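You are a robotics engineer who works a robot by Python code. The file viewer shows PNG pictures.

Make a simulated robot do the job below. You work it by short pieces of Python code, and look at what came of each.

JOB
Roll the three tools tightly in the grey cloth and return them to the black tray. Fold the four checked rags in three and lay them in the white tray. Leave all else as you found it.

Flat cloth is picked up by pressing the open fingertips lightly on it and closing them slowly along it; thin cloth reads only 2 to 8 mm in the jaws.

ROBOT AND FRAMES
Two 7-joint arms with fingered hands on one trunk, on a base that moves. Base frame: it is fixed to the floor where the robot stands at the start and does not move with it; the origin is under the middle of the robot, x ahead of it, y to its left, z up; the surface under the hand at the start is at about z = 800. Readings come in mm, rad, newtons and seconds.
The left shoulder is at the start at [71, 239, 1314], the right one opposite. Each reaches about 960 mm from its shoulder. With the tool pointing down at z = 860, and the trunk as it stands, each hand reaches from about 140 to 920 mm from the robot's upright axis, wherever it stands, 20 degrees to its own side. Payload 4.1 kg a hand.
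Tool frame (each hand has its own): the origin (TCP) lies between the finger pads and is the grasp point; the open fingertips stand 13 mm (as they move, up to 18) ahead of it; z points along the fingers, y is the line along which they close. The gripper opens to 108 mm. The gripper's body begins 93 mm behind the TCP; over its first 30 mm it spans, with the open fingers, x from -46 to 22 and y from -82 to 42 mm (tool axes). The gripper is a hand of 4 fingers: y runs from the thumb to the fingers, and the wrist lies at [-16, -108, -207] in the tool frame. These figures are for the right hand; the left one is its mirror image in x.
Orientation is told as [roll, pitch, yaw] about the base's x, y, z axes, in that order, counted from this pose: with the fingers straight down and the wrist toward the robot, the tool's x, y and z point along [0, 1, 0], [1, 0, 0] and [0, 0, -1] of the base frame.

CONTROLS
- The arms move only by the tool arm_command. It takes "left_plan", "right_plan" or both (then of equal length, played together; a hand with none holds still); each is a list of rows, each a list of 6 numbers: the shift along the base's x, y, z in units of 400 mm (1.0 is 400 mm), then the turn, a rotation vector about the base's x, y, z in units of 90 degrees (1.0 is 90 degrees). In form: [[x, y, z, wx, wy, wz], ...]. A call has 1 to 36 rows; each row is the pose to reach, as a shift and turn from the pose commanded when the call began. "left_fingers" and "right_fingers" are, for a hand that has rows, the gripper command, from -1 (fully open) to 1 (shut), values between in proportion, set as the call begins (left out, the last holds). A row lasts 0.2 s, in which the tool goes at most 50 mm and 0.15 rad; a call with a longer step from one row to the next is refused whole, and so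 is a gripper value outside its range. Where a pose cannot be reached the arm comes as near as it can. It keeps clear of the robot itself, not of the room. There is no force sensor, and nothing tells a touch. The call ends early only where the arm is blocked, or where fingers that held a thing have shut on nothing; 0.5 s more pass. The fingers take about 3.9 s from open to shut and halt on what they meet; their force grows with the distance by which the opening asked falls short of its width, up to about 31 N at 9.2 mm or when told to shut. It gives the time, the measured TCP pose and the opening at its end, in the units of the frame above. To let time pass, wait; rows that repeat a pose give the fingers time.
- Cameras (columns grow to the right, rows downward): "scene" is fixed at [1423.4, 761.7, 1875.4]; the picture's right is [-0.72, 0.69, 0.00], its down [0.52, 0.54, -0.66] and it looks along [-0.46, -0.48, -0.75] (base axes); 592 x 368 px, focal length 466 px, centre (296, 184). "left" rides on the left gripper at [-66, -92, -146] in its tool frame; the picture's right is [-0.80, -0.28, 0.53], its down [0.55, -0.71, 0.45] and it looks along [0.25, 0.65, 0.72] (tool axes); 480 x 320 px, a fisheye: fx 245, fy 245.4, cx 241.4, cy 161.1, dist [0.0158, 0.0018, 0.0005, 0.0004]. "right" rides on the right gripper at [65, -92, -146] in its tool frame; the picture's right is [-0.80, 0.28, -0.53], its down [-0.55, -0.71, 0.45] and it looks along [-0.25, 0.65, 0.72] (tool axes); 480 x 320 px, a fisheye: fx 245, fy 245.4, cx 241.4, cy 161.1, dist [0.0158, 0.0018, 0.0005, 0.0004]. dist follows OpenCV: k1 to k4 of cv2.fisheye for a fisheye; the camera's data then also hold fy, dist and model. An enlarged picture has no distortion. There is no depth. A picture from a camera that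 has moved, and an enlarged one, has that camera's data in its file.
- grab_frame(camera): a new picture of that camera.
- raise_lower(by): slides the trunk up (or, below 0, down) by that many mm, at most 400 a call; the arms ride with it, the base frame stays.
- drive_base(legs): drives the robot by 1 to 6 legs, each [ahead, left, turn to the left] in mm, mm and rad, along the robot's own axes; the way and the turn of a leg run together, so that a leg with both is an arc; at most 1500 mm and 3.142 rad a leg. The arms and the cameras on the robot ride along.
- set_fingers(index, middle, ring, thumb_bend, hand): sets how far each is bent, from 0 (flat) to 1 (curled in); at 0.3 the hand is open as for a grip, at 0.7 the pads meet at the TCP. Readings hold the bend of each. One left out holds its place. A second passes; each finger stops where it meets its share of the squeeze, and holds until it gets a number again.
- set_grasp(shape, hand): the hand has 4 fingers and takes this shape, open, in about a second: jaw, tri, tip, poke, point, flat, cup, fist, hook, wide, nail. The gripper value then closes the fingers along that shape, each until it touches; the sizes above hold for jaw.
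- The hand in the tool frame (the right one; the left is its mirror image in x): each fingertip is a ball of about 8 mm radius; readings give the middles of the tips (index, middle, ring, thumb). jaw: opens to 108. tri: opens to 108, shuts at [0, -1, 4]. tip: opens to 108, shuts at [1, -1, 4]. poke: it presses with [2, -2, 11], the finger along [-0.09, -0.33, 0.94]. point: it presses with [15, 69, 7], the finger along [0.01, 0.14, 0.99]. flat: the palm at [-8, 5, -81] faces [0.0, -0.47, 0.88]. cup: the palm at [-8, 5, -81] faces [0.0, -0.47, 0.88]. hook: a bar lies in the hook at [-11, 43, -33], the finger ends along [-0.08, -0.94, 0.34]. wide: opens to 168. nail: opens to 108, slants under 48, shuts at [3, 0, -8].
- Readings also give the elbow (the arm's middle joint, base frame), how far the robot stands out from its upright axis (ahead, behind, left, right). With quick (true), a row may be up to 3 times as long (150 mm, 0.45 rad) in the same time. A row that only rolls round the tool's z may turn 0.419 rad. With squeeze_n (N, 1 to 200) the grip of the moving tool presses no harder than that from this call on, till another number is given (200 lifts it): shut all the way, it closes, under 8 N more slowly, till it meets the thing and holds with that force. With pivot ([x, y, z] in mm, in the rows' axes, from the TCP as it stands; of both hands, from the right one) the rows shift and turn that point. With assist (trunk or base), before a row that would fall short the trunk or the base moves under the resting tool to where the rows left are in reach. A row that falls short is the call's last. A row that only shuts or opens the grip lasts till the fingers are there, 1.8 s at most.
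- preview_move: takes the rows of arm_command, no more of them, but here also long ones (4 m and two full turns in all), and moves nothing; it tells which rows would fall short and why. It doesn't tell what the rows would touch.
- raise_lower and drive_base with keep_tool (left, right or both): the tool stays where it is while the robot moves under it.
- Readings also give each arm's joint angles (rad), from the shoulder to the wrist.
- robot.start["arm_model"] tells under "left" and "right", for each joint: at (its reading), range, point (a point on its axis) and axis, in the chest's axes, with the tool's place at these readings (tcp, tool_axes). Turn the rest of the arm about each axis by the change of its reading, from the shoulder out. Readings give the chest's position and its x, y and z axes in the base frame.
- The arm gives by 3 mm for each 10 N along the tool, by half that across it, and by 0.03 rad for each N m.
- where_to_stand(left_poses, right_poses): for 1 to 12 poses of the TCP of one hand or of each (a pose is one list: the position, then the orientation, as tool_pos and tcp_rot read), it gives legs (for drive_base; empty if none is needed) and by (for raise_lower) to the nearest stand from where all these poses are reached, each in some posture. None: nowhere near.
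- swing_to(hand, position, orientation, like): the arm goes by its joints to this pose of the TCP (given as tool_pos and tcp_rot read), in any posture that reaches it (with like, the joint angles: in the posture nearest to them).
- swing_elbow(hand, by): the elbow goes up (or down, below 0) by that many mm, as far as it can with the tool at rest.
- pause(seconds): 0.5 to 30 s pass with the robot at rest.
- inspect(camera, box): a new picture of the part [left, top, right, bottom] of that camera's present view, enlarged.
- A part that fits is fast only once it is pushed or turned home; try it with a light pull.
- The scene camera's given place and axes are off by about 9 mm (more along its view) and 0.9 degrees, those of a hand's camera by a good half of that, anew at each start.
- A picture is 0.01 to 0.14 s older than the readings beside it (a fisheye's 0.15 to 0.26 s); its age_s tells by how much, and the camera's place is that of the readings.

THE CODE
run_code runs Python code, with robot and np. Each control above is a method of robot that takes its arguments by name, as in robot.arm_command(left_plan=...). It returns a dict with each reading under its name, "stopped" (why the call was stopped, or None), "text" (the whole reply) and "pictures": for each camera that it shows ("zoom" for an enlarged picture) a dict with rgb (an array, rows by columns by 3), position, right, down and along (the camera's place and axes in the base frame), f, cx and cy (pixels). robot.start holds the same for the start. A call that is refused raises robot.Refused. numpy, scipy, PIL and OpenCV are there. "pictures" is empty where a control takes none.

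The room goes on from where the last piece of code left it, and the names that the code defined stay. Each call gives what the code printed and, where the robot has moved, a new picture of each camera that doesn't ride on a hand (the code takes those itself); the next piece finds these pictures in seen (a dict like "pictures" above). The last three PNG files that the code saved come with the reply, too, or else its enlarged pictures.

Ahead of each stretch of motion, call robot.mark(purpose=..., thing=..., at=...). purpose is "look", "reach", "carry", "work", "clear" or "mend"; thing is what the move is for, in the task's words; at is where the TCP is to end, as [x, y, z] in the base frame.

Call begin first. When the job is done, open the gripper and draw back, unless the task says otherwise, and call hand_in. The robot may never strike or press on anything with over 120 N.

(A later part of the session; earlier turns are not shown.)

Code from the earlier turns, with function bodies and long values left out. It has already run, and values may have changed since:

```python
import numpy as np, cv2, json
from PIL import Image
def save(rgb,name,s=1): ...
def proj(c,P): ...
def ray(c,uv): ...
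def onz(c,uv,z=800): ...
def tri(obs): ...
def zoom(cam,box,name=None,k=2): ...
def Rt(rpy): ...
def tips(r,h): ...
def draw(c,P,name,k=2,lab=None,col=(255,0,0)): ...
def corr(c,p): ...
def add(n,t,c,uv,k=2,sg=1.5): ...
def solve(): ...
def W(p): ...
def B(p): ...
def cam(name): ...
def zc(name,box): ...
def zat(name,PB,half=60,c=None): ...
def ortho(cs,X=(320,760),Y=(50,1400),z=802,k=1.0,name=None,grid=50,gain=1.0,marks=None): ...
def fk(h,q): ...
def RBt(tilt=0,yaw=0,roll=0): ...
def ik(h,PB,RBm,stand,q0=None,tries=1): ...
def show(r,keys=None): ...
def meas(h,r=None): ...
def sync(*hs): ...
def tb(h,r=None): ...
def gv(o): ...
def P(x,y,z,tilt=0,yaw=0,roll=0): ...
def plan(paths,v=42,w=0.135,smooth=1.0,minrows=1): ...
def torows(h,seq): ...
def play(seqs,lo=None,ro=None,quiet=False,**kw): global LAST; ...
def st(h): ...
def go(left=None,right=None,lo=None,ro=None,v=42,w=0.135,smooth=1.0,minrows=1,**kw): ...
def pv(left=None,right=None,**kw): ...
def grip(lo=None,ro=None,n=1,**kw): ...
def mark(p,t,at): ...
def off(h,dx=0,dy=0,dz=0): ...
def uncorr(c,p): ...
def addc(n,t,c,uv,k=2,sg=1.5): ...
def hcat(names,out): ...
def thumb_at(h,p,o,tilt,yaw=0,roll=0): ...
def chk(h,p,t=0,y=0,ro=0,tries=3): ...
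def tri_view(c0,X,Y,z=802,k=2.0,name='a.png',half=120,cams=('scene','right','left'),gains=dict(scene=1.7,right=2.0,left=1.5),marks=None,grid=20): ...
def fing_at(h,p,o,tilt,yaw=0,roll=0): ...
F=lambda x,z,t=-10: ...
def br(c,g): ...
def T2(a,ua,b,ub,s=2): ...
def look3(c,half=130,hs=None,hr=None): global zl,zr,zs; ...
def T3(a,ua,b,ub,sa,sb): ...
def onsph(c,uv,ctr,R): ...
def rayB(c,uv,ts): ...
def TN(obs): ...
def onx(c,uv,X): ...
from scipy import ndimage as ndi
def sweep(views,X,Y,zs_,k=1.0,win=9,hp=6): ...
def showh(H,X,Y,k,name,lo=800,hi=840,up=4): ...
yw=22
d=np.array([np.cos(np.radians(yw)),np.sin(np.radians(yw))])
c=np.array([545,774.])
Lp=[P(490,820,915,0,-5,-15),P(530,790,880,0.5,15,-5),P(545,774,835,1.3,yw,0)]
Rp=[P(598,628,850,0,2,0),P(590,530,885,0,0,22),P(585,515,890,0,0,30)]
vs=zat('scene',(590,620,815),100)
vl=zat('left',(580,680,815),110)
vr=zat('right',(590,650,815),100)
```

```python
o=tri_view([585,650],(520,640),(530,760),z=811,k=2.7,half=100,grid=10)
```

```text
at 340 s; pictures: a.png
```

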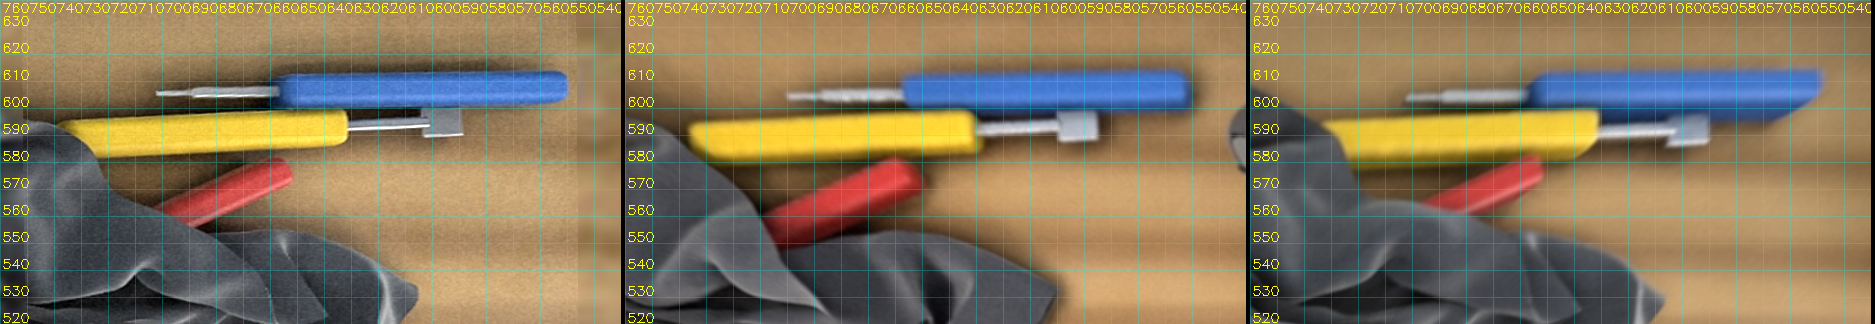

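```python
go(left=[P(490,875,935,0,0,-32)],v=14)
vl=zat('left',(550,720,815),110); vr=zat('right',(560,690,815),100)
save(br(vl,1.9),'a.png',1.5); save(br(vr,2.2),'b.png',1.5); hcat(['a.png','b.png'],'e.png')
```

```text
t341.9 left [490.2 874.7 934.9] err [ 0.2 -0.3 -0.1] tilt -0.0 yaw 0.2 roll -31.7 open 0.0 tips [[493.4, 863.5, 936.0], [491.6, 880.0, 925.0], [489.5, 898.6, 920.3], [480.4, 870.6, 931.3]]
at 342 s; pictures: scene, e.png
```

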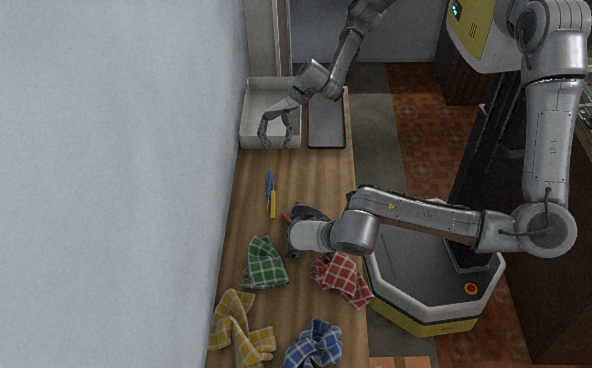

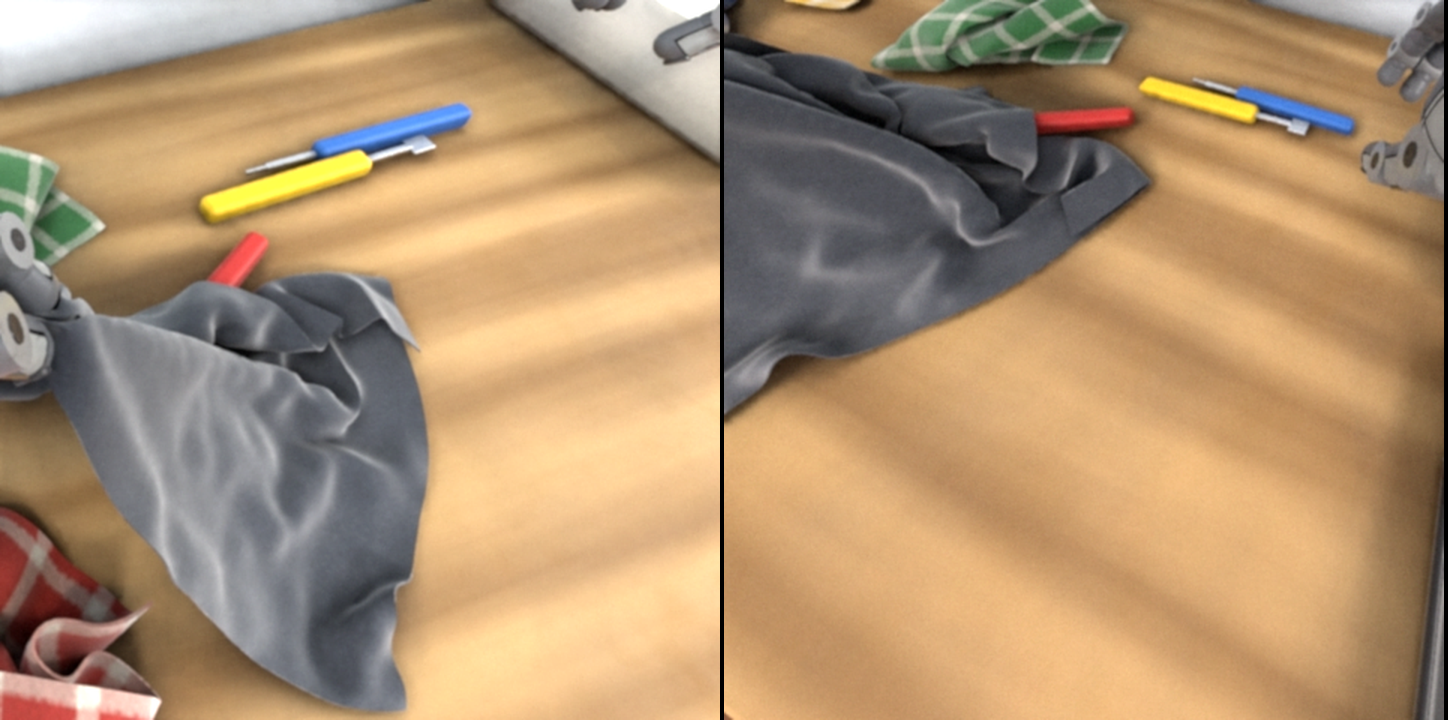

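```python
vl=zat('left',(545,735,812),45); vr=zat('right',(545,735,812),45); vs=zat('scene',(545,735,812),35)
save(br(vl,1.7),'a.png',1.5); save(br(vr,2.0),'b.png',1.5); save(br(vs,1.8),'c.png',1.5); hcat(['a.png','b.png','c.png'],'e.png')
o=tri_view([560,720],(490,620),(660,800),z=811,k=3.2,half=70,grid=10)
```

```text
at 342 s; pictures: a.png
```

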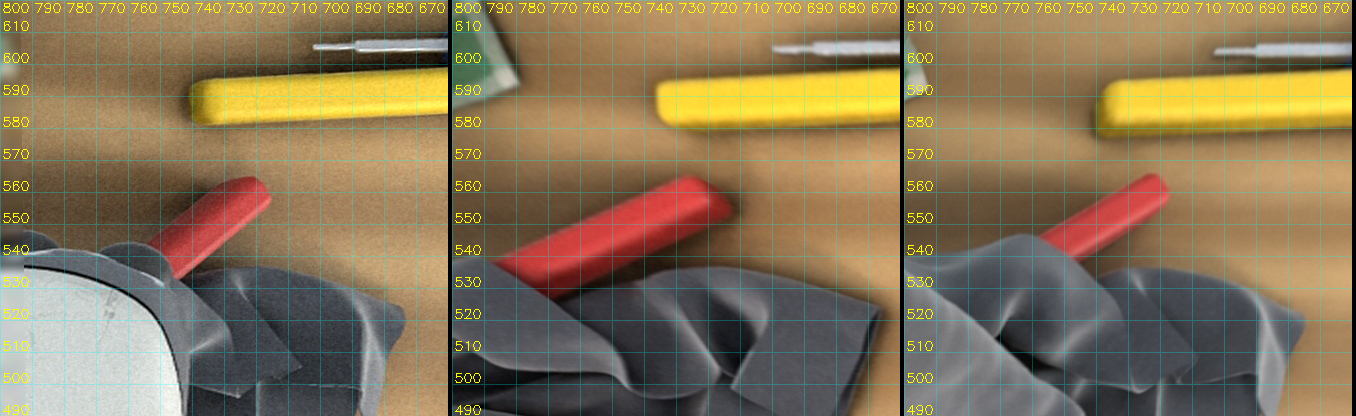

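```python
def redmask(c):
    a=np.asarray(c['rgb']).astype(float); m=(a[...,0]>2.0*a[...,1])&(a[...,0]>2.0*a[...,2])&(a[...,0]>35)
    m=ndi.binary_opening(m,iterations=2); lb,n=ndi.label(m); 
    return lb==(1+np.argmax(ndi.sum(m,lb,range(1,n+1))))
pl=[]
for c in (vl,vr,vs):
    m=redmask(c); yy,xx=np.nonzero(m); Pp=np.stack([xx,yy],1)+.5; mu=Pp.mean(0); u,sv,vt=np.linalg.svd(Pp-mu,full_matrices=False); t=(Pp-mu)@vt[0]; w=(Pp-mu)@vt[1]
    ts=np.quantile(t,[0.25,0.7]); pts=[mu+vt[0]*a+vt[1]*(w[abs(t-a)<3].max()+w[abs(t-a)<3].min())/2 for a in ts]
    o_=B(np.asarray(c['position'])); ds=[B(np.asarray(c['position'])+ray(c,p))-o_ for p in pts]; n=np.cross(*ds); n/=np.linalg.norm(n); pl.append((n,n@o_))
N=np.array([p[0] for p in pl]); dd=np.array([p[1] for p in pl]); ax=np.linalg.svd(N)[2][-1]; ax*=np.sign(ax[1])
for y in (722,735,750,765):
    sol=np.linalg.lstsq(N[:,[0,2]],dd-N[:,1]*y,rcond=None); print(y,sol[0].round(1),(N@[sol[0][0],y,sol[0][1]]-dd).round(1))
print(ax,np.degrees(np.arctan2(-ax[0],ax[1])),np.degrees(np.arcsin(ax[2])))
Image.open('e.png').save('g.png')
```

```text
722 [559.9 808. ] [-0.3  0.2  0.1]
735 [551.1 812.3] [-0.4  0.3  0.2]
750 [541.  817.2] [-0.5  0.4  0.3]
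765 [530.9 822.1] [-0.7  0.5  0.3]
[-0.54  0.8   0.26] 33.991831154664766 15.189291539169272
at 342 s; pictures: none, as the robot has not moved
```

```python
def redaxis(views,mask=redmask):
    pl=[]; ends=[]
    for c in views:
        m=mask(c); yy,xx=np.nonzero(m); Pp=np.stack([xx,yy],1)+.5; mu=Pp.mean(0); u,sv,vt=np.linalg.svd(Pp-mu,full_matrices=False); t=(Pp-mu)@vt[0]; w=(Pp-mu)@vt[1]
        ts=np.quantile(t,[0.25,0.72]); pts=[mu+vt[0]*a+vt[1]*(w[abs(t-a)<3].max()+w[abs(t-a)<3].min())/2 for a in ts]
        o_=B(np.asarray(c['position'])); ds=[B(np.asarray(c['position'])+ray(c,p))-o_ for p in pts]; n=np.cross(*ds); n/=np.linalg.norm(n); pl.append((n,n@o_))
    N=np.array([p[0] for p in pl]); dd=np.array([p[1] for p in pl]); ax=np.linalg.svd(N)[2][-1]; ax*=np.sign(ax[1])
    def at(y):
        sol=np.linalg.lstsq(N[:,[0,2]],dd-N[:,1]*y,rcond=None)[0]; return np.array([sol[0],y,sol[1]])
    print('az %.1f el %.1f'%(np.degrees(np.arctan2(-ax[0],ax[1])),np.degrees(np.arcsin(ax[2]))))
    return at,ax
Lp=[P(478,895,935,0,0,-35),P(470,905,935,0,0,-38)]; Rp=[P(570,640,885,0,15,22),P(537,752,858,0,32,15)]
pv(left=Lp,right=Rp)
mark('mend','three tools',(535,758,818))
go(left=Lp,right=Rp,ro=26,v=35)
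o=tri_view([545,745],(480,610),(690,830),z=811,k=3.2,half=60,grid=10)
```

```text
every row is in reach
left fingertips at the last pose, as now bent (base frame): [[967.0, 298.0, 937.0], [977.0, 310.0, 925.0], [988.0, 323.0, 918.0], [963.0, 312.0, 932.0]]
right fingertips at the last pose, as now bent (base frame): [[938.0, 156.0, 857.0], [934.0, 139.0, 852.0], [931.0, 120.0, 851.0], [887.0, 157.0, 855.0]]
t345.1 left [470.5 905.2 934.5] err [ 0.5  0.2 -0.5] tilt -0.0 yaw 0.3 roll -37.7 open 0.0 tips [[473.8, 894.3, 936.8], [472.0, 909.5, 924.1], [469.8, 927.4, 917.5], [460.7, 900.7, 931.4]]
t345.1 right [537.  752.4 858.6] err [-0.   0.4  0.6] tilt 0.1 yaw 31.9 roll 15.5 open 23.7 tips [[550.2, 771.2, 855.0], [557.5, 756.8, 851.6], [569.6, 740.1, 850.2], [518.9, 740.9, 855.4]]
at 346 s; pictures: scene, a.png
```

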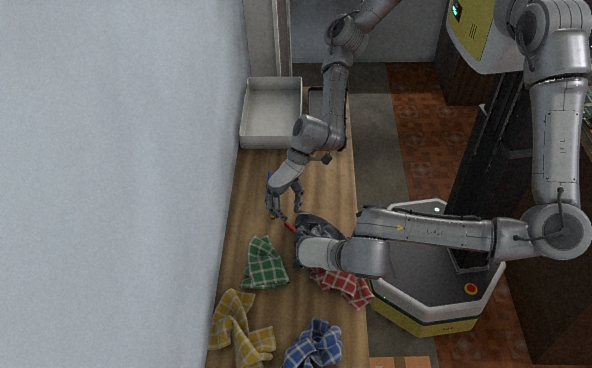

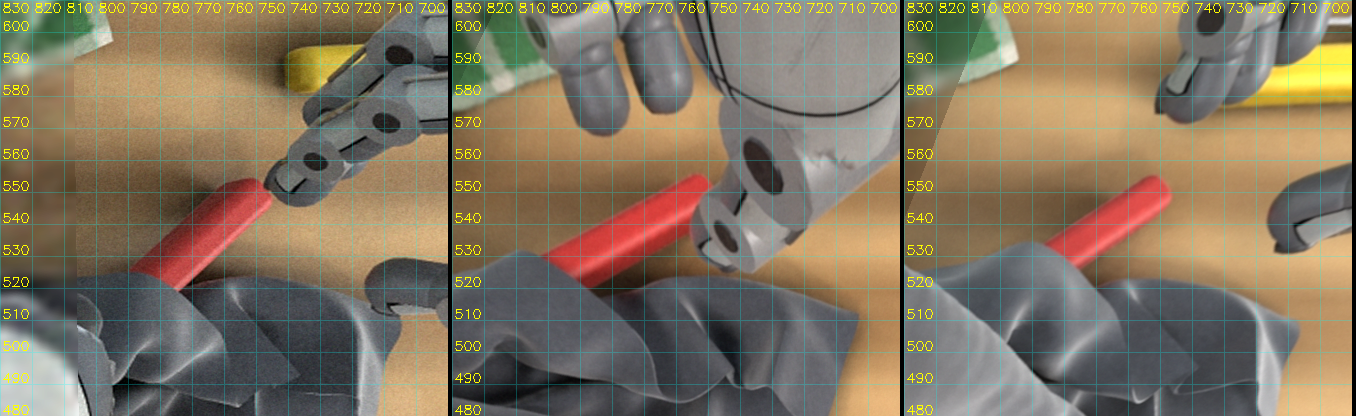

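```python
vl=zat('left',(538,768,812),40); vr=zat('right',(538,768,812),40); vs=zat('scene',(538,768,812),30)
at,ax=redaxis([vl,vr,vs]); print(at(750).round(1),at(765).round(1))
g=at(750)+19*ax; az=np.degrees(np.arctan2(-ax[0],ax[1])); el=np.degrees(np.arcsin(ax[2])); print(g,az,el)
assert 25<az<42 and 8<el<22
m=RBt(0,az,el); tcp=g-4*m[:,2]+np.array([0,0,2.0])+2*m[:,1]; print(tcp)
go(right=[(tcp+[0,0,18],m),(tcp,m)],v=[22,10])
vl=zat('left',(538,768,812),40); vs=zat('scene',(538,768,812),30)
save(br(vl,1.7),'a.png',1.5); save(br(vs,1.8),'c.png',1.5); hcat(['a.png','c.png'],'e.png')
```

```text
az 35.9 el 14.4
[550.7 750.  808. ] [539.9 765.  812.8]
[539.93 764.9  812.76] 35.91994432917998 14.378725065631778
[542.13 765.27 818.63]
t346.8 right [541.5 765.7 819.3] err [-0.6  0.4  0.7] tilt -0.0 yaw 36.1 roll 14.7 open 23.7 tips [[553.4, 785.4, 815.6], [561.6, 771.5, 812.3], [575.0, 755.7, 811.2], [524.3, 752.9, 816.1]]
at 347 s; pictures: scene, e.png
```

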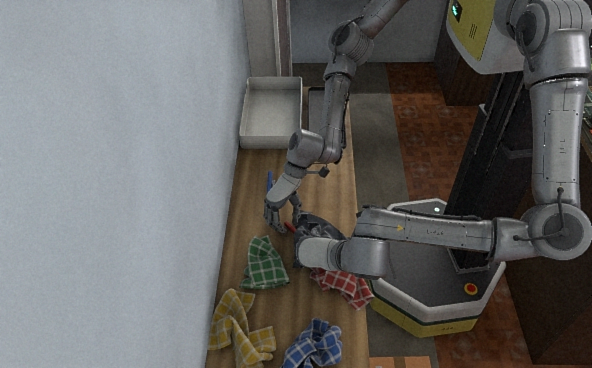

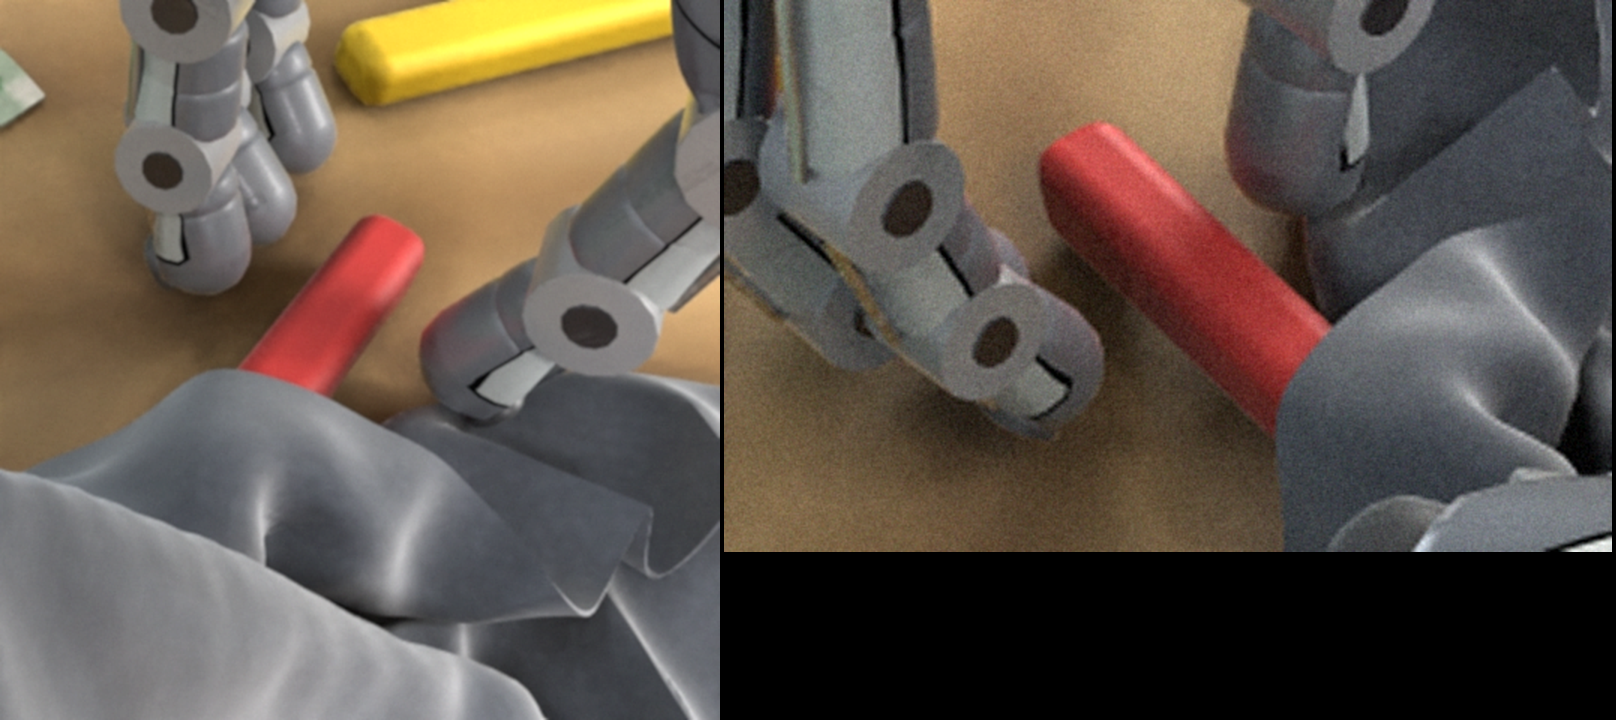

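```python
grip(ro=0,n=1,squeeze_n=14)
go(left=[P(468,908,940,0,0,-38),P(462,915,945,0,0,-38)],right=[P(548,757,842,0,35,14),P(600,680,848,0,33,12)],v=[14,22])
vl=zat('left',(540,760,840),100); vr=zat('right',(560,740,840),80)
save(br(vl,1.7),'a.png',1.5); save(br(vr,2.0),'c.png',1.5); hcat(['a.png','c.png'],'e.png')
```

```text
t348.5 right [541.5 765.5 819.2] err [-0.6  0.2  0.6] tilt -0.0 yaw 36.0 roll 14.7 open 5.4 tips [[543.7, 779.2, 816.7], [554.7, 765.0, 811.4], [560.0, 746.8, 811.9], [530.3, 759.0, 816.0]]
t350.7 left [462.4 915.3 944.8] err [ 0.4  0.3 -0.2] tilt -0.1 yaw 0.3 roll -37.7 open 0.0 tips [[465.7, 904.3, 947.1], [463.9, 919.5, 934.4], [461.7, 937.5, 927.8], [452.7, 910.8, 941.7]]
t350.7 right [600.1 680.  848.4] err [0.1 0.  0.4] tilt 0.1 yaw 33.3 roll 12.2 open 4.2 tips [[603.0, 693.5, 845.5], [614.2, 678.9, 841.3], [617.3, 659.4, 842.6], [590.3, 674.1, 845.7]]
at 351 s; pictures: scene, e.png
```

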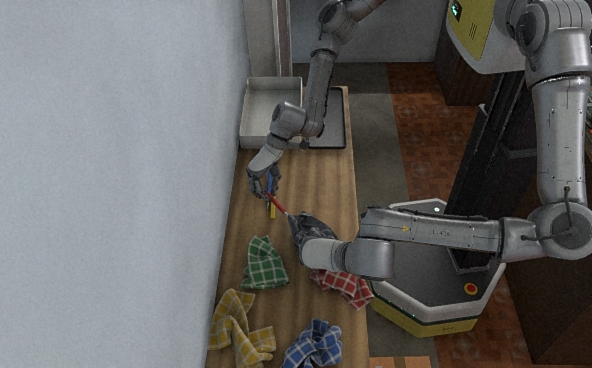

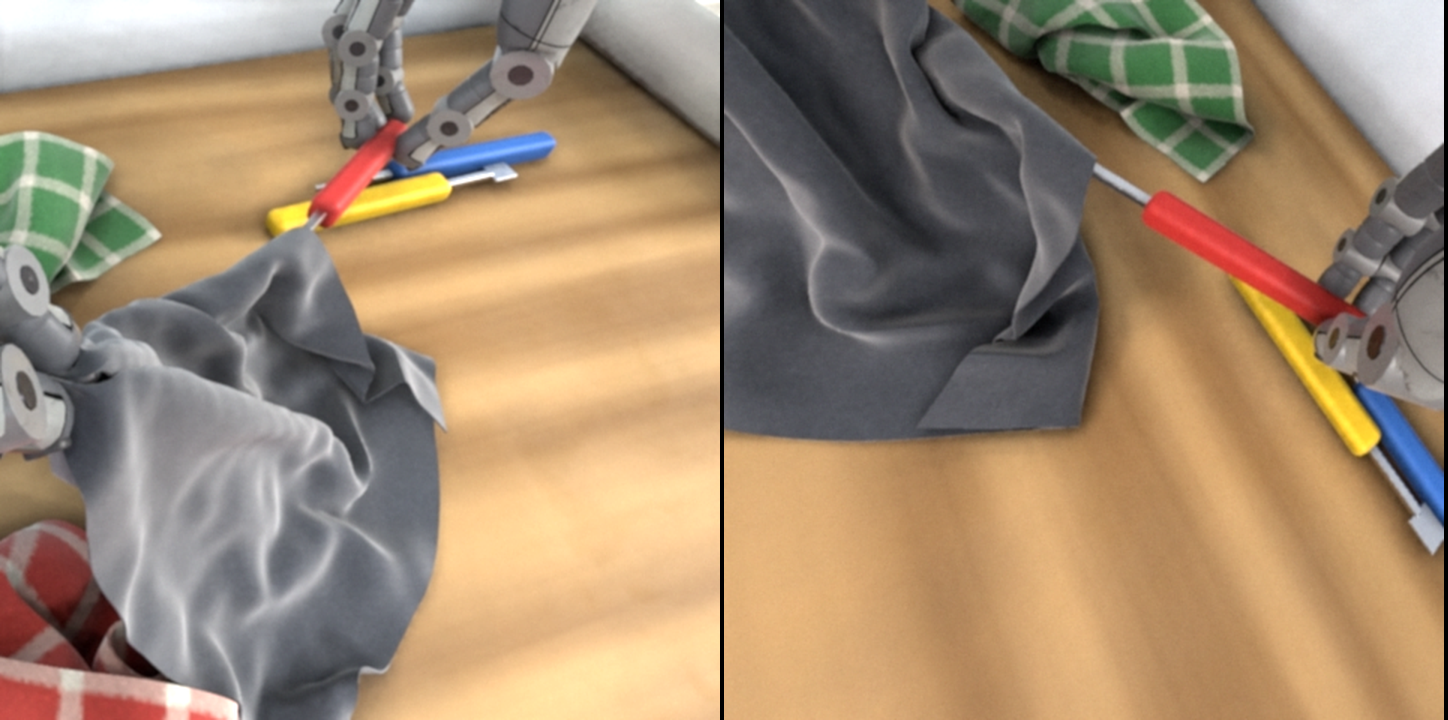

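```python
Lp=[P(462,915,975,0,0,-40),P(490,880,1080,0,0,-48),P(520,830,1170,0,0,-55)]
Rp=[P(615,645,850,0,28,10),P(624,570,848,0,5,3),P(624,541,836,0,0,0)]
pv(left=Lp,right=Rp)
mark('mend','three tools',(622,541,815))
go(left=Lp,right=Rp,v=30,smooth=1.5)
vl=zat('left',(615,600,820),80); vr=zat('right',(620,610,825),80); vs=zat('scene',(620,600,825),70)
save(br(vl,1.7),'a.png',1.5); save(br(vr,2.0),'c.png',1.5); save(br(vs,1.8),'b.png',1.5); hcat(['a.png','c.png','b.png'],'e.png')
```

```text
every row is in reach
left fingertips at the last pose, as now bent (base frame): [[950.0, 210.0, 1175.0], [957.0, 220.0, 1159.0], [966.0, 231.0, 1147.0], [944.0, 223.0, 1168.0]]
right fingertips at the last pose, as now bent (base frame): [[837.0, -59.0, 832.0], [824.0, -73.0, 832.0], [807.0, -80.0, 837.0], [815.0, -50.0, 834.0]]
t354.2 left [ 520.1  830.6 1170.1] err [0.1 0.6 0.1] tilt -0.4 yaw 0.1 roll -54.9 open 0.0 tips [[523.3, 820.8, 1175.5], [522.2, 831.7, 1159.4], [519.3, 846.8, 1147.3], [510.3, 825.5, 1168.5]]
t354.2 right [624.  540.9 836.1] err [-0.  -0.1  0.1] tilt 0.1 yaw 0.2 roll 0.3 open 3.6 tips [[633.7, 549.8, 831.3], [635.1, 531.0, 831.0], [627.0, 513.6, 836.0], [612.5, 540.8, 833.4]]
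at 355 s; pictures: scene
```

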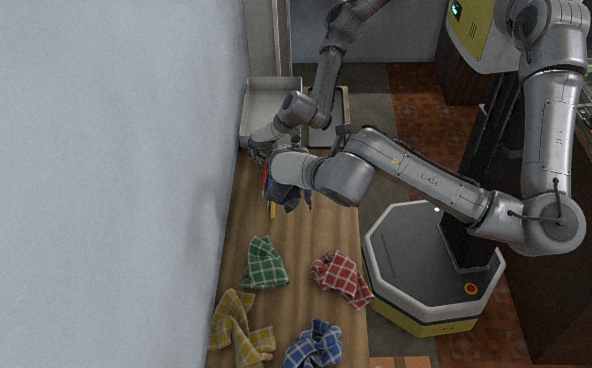

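```python
def show_(items,name='e.png',sc=1.5):
    ims=[np.array(Image.fromarray(br(c,g).astype(np.uint8)).resize((int(c['rgb'].shape[1]*sc*480/c['rgb'].shape[0]),int(480*sc)),Image.LANCZOS)) if c['rgb'].shape[0]==480 else np.array(Image.fromarray(br(c,g).astype(np.uint8)).resize((int(c['rgb'].shape[1]*sc),int(c['rgb'].shape[0]*sc)),Image.LANCZOS)) for c,g in items]
    H=max(i.shape[0] for i in ims)
    Image.fromarray(np.hstack([np.pad(i,((0,H-i.shape[0]),(0,4),(0,0))) for i in ims])).save(name)
vl=zat('left',(615,600,820),80); vr=zat('right',(620,610,825),80); vs=zat('scene',(620,600,825),70)
show_([(vl,1.7),(vr,2.0)]); show_([(vs,1.8)],'f.png',2)
at,ax=redaxis([vl,vr,vs]); print(at(560).round(1),at(620).round(1))
```

```text
az 1.7 el 0.9
[622.2 560.  829.1] [620.5 620.  830.1]
at 358 s; pictures: e.png, f.png
```

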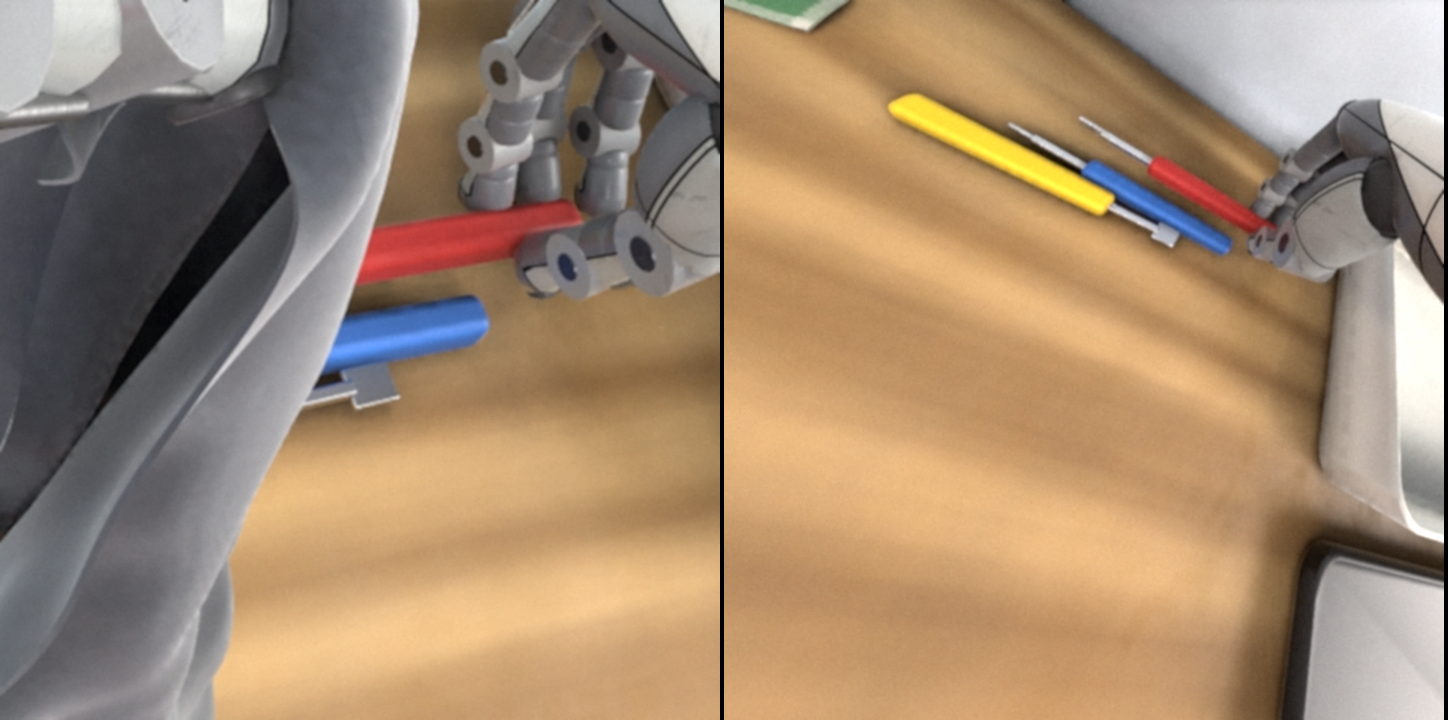

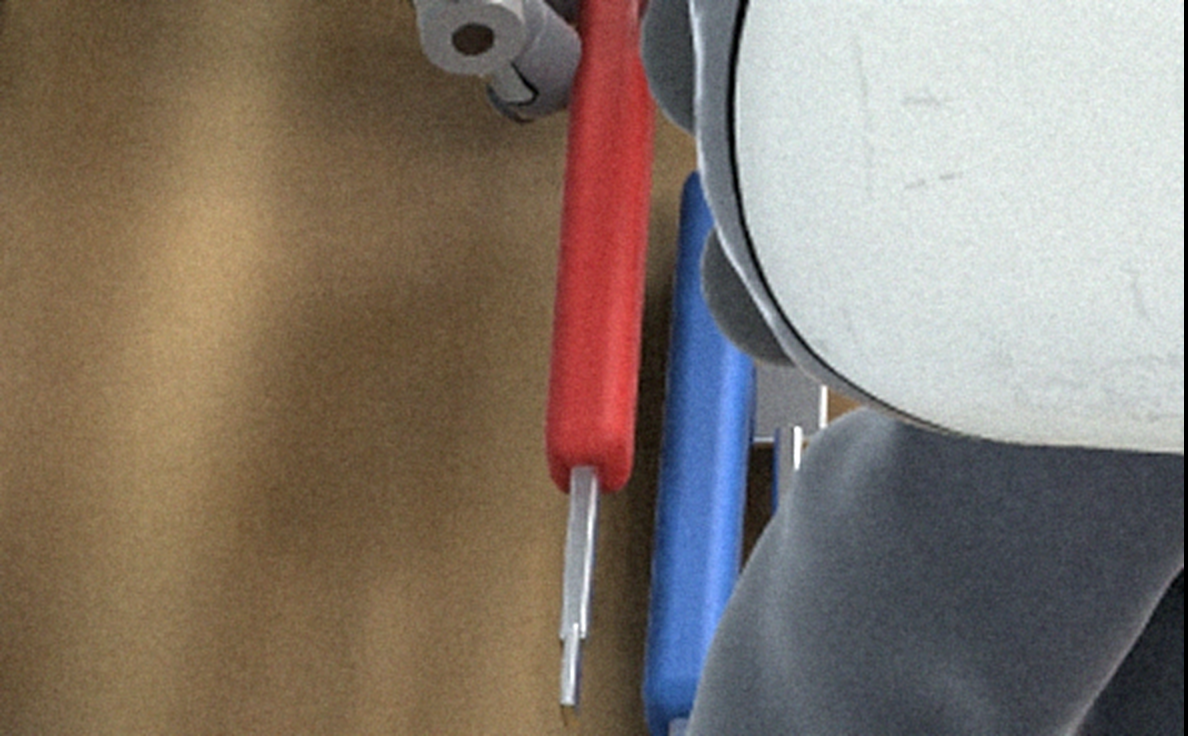

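```python
go(right=[P(625,540,820,0,0,0),P(623.6,540,814.2,0,0,0)],v=[12,5],smooth=0.6)
grip(ro=24,n=1)
go(right=[P(624,501,814.8),P(604,501,814.8),P(603.5,533,814.8),P(603,530,845)],v=[25,20,12,25],smooth=0.4)
o=tri_view([605,640],(570,650),(510,760),z=811,k=2.5,half=110,grid=10,cams=('right','left'))
```

```text
t359.3 right [623.  540.2 815.3] err [-0.6  0.2  1.1] tilt 0.1 yaw 0.2 roll 0.3 open 3.3 tips [[632.7, 549.1, 810.5], [634.2, 531.0, 810.2], [626.1, 512.9, 815.2], [611.5, 540.1, 812.6]]
t361.0 right [623.  540.2 815.2] err [-0.6  0.2  1. ] tilt 0.1 yaw 0.2 roll 0.3 open 22.5 tips [[641.1, 549.2, 810.3], [642.4, 531.5, 811.5], [643.0, 512.5, 815.2], [601.5, 540.0, 812.7]]
t363.0 right [602.7 530.3 845.6] err [-0.3  0.3  0.6] tilt 0.2 yaw 0.2 roll 0.4 open 22.5 tips [[620.9, 539.3, 840.7], [622.2, 521.6, 841.9], [622.7, 502.6, 845.6], [581.2, 530.1, 843.0]]
at 363 s; pictures: scene, a.png
```

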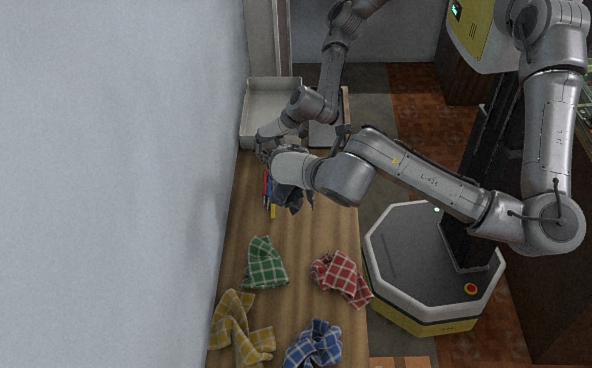

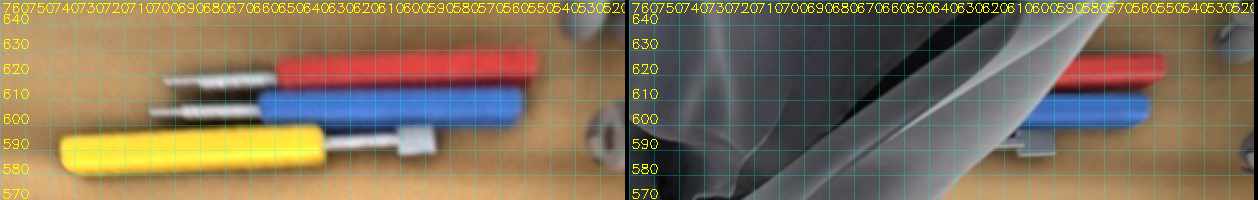

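```python
mark('mend','three tools',(588.7,719,815))
Rp=[P(592,660,850,0,2,-3),P(588.7,719,845,0,2.7,-5),P(588.7,719,814.8,0,2.7,-5)]
pv(right=Rp)
go(right=Rp,v=[40,30,14],smooth=0.7)
vl=zat('left',(595,700,815),50); vr=zat('right',(595,715,815),45)
show_([(vl,1.7),(vr,2.0)])
```

```text
every row is in reach
right fingertips at the last pose, as now bent (base frame): [[944.0, 86.0, 810.0], [932.0, 73.0, 812.0], [921.0, 58.0, 818.0], [908.0, 106.0, 813.0]]
t366.4 right [588.3 718.7 815.7] err [-0.4 -0.3  0.9] tilt -0.0 yaw 2.7 roll -4.5 open 22.5 tips [[606.1, 728.0, 810.0], [608.1, 710.6, 812.7], [609.5, 692.0, 818.0], [566.9, 717.3, 813.2]]
at 367 s; pictures: scene, e.png
```

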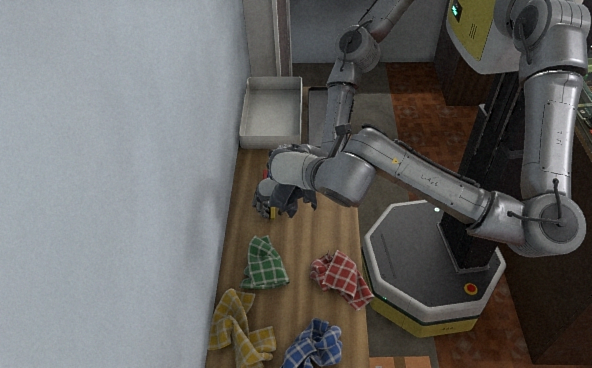

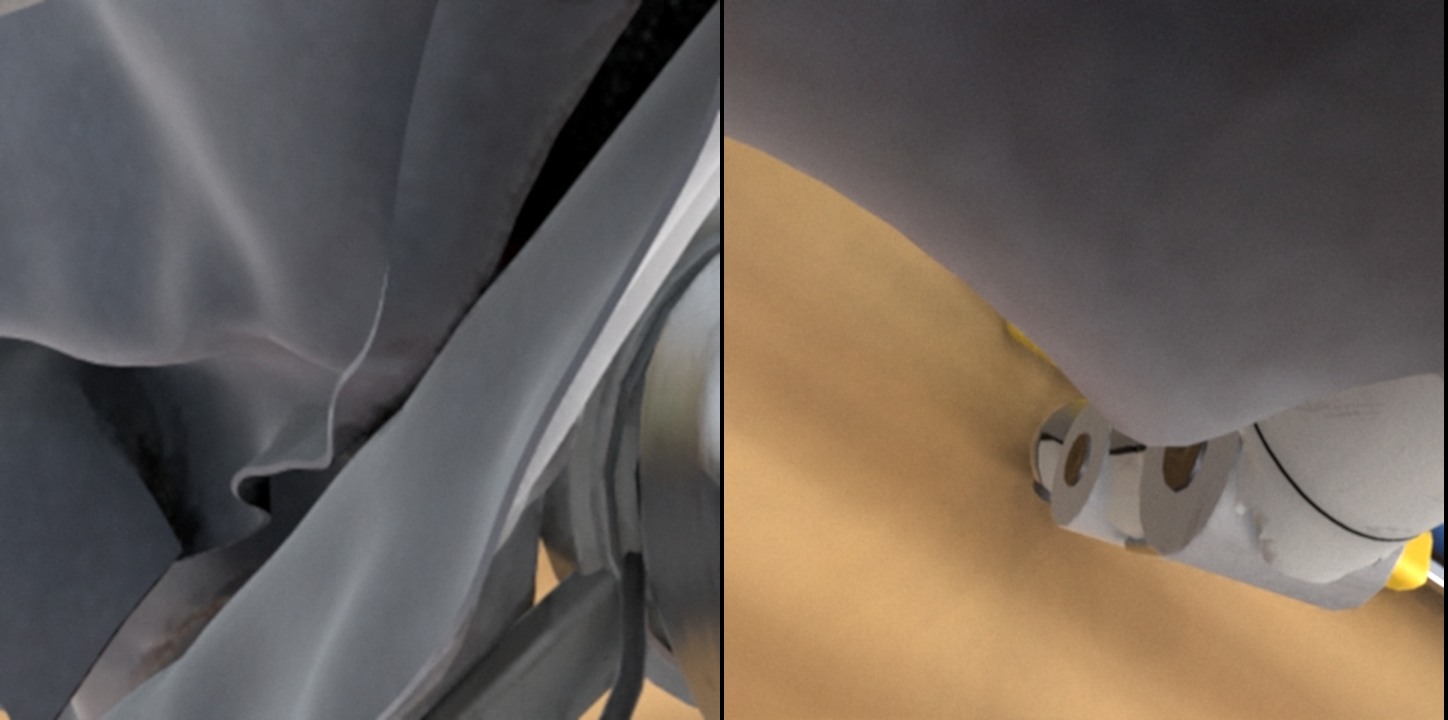

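```python
go(left=[P(520,900,1170,0,0,-55)],right=[P(588.7,719,814.3,0,2.7,-5)],ro=0,minrows=6,squeeze_n=13)
go(right=[P(586,719,838,0,2.7,-5),P(611,682,842,0,4,-5),P(612.5,680,835,0,5,-5)],v=[20,25,10],smooth=0.7)
vl=zat('left',(610,630,820),80); vr=zat('right',(610,670,820),60); vs=zat('scene',(612,630,820),70)
show_([(vl,1.7),(vr,2.0)]); show_([(vs,1.8)],'f.png',2)
```

```text
t369.9 left [ 520.1  901.  1169.8] err [ 0.1  1.  -0.2] tilt -0.4 yaw 0.1 roll -55.0 open 0.0 tips [[523.8, 891.3, 1174.0], [520.6, 902.7, 1158.6], [519.4, 917.1, 1146.9], [511.6, 896.4, 1167.0]]
t369.9 right [588.4 719.6 815.3] err [-0.3  0.6  1. ] tilt -0.0 yaw 2.7 roll -4.5 open 6.3 tips [[598.9, 727.9, 809.6], [600.1, 709.7, 811.6], [598.9, 691.7, 816.8], [575.0, 718.7, 811.9]]
t371.5 right [611.9 680.2 835.9] err [-0.6  0.2  0.9] tilt 0.2 yaw 5.2 roll -5.0 open 7.5 tips [[622.0, 690.1, 829.6], [624.0, 670.8, 832.3], [623.6, 652.8, 837.7], [598.2, 678.9, 832.8]]
at 372 s; pictures: scene, e.png, f.png
```

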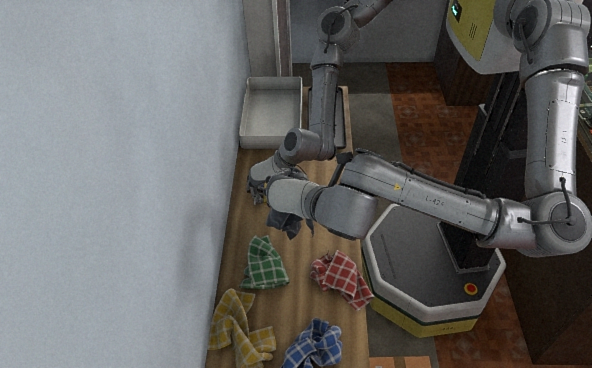

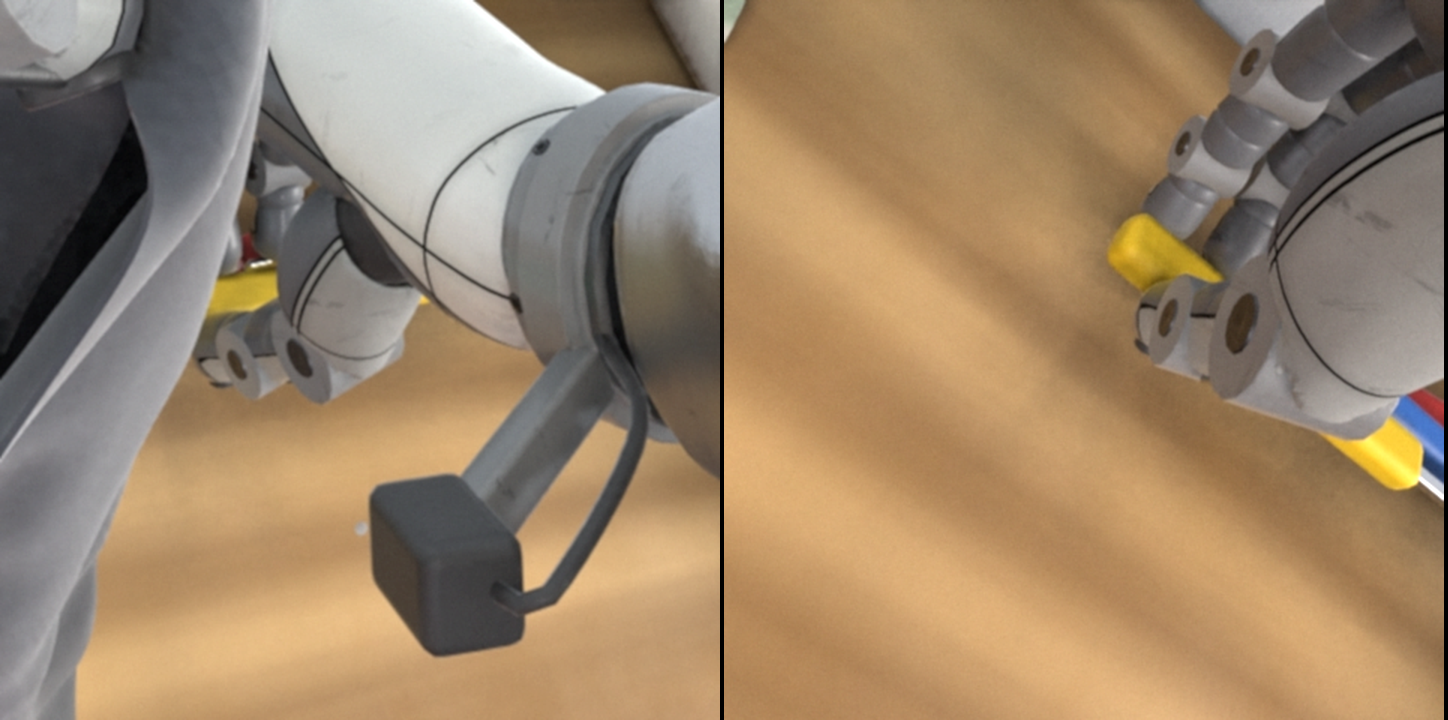

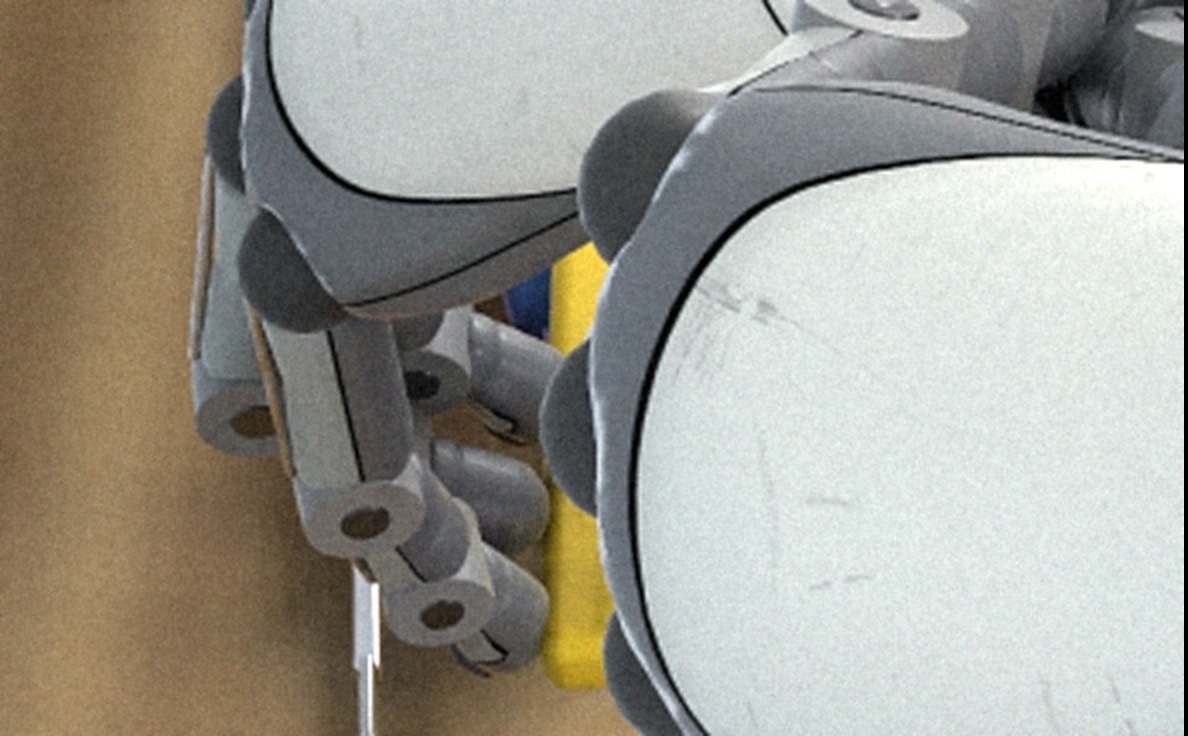

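```python
o=tri_view([615,640],(570,680),(510,760),z=811,k=2.5,half=110,grid=10)
cr=cam('right'); save(br(cr,2.0),'b.png',2)
vr=zat('right',(615,570,815),60); show_([(vr,2.0)],'f.png',2)
```

```text
at 376 s; pictures: a.png, b.png, f.png
```

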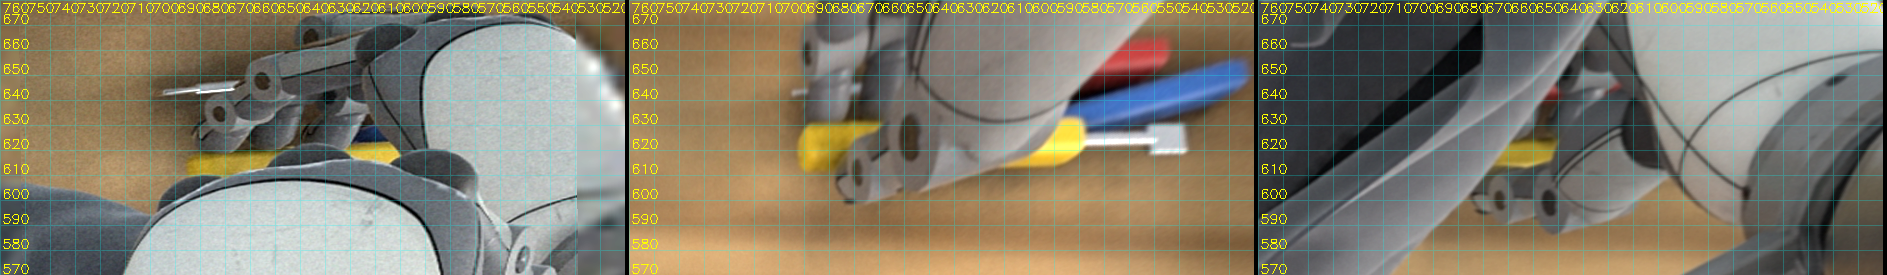

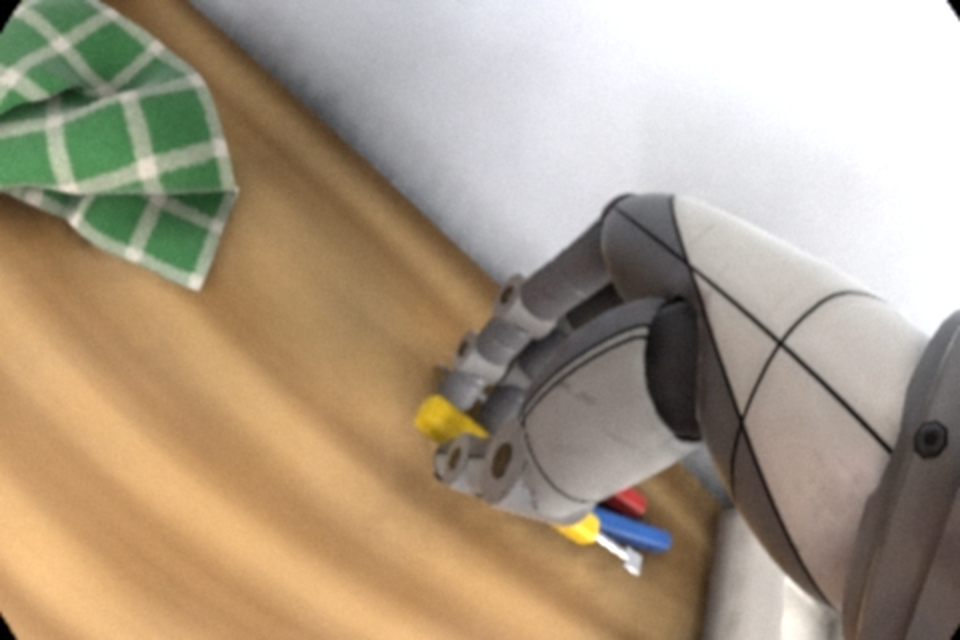

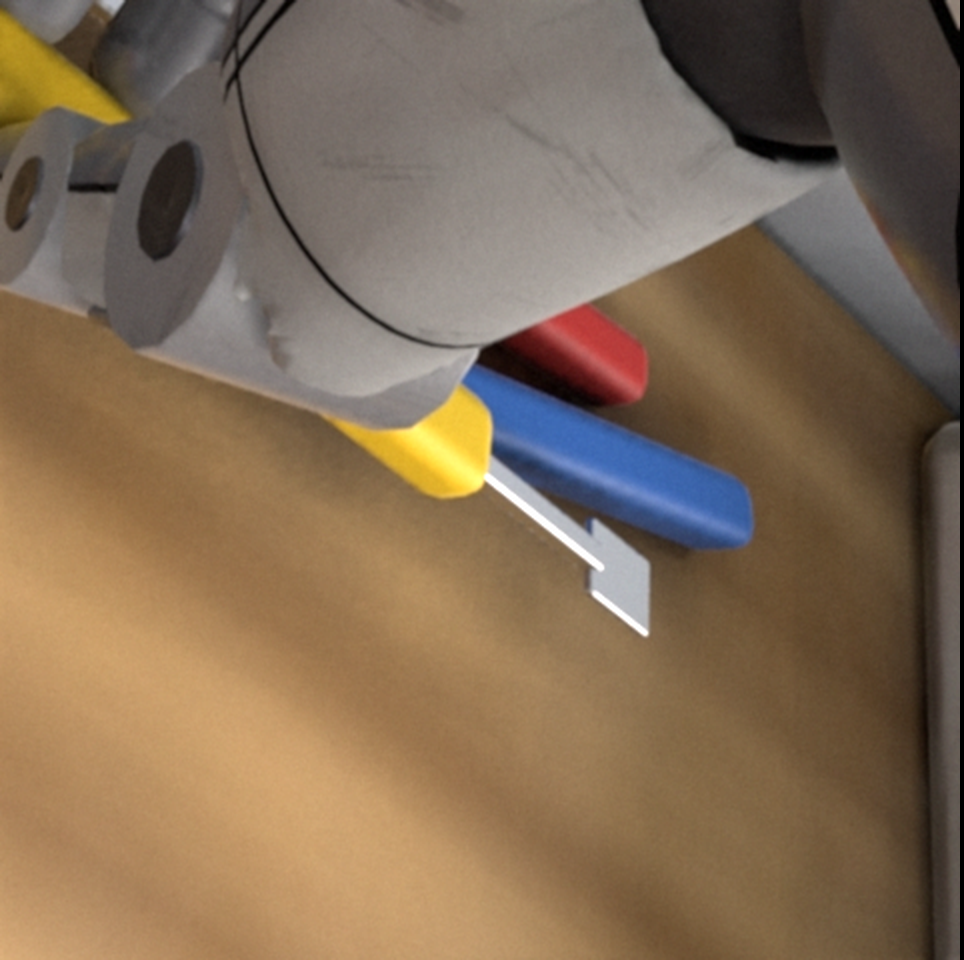

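```python
mark('mend','three tools',(548,665,815))
go(right=[P(605,680,852,0,5,-4),P(548,667,848,0,5,-4),P(546,665,815,0,5,-4)],v=[18,30,12],smooth=0.7)
grip(ro=24,n=1)
go(right=[P(546,663,850,0,5,-4),P(615,505,860,-5,12,-6)],ro=44,v=[22,42])
o=tri_view([610,610],(520,690),(490,730),z=811,k=2.5,half=110,grid=10)
```

```text
t377.8 right [545.7 665.1 816.9] err [-0.3  0.1  1.9] tilt 0.1 yaw 5.4 roll -4.0 open 6.6 tips [[556.1, 673.5, 811.5], [558.3, 655.3, 813.9], [554.9, 639.1, 819.5], [532.1, 663.8, 813.9]]
t380.4 right [545.6 664.8 816.1] err [-0.4 -0.2  1.1] tilt -0.0 yaw 5.2 roll -3.7 open 21.9 tips [[564.5, 674.5, 810.3], [565.8, 656.9, 811.9], [567.8, 638.8, 817.8], [525.9, 662.7, 813.3]]
t382.3 right [614.6 505.  861.5] err [-0.4  0.   1.5] tilt -4.9 yaw 12.4 roll -5.5 open 39.9 tips [[642.5, 517.9, 852.9], [644.4, 502.5, 855.4], [650.0, 483.7, 861.5], [586.8, 494.7, 861.1]]
at 383 s; pictures: scene, a.png
```

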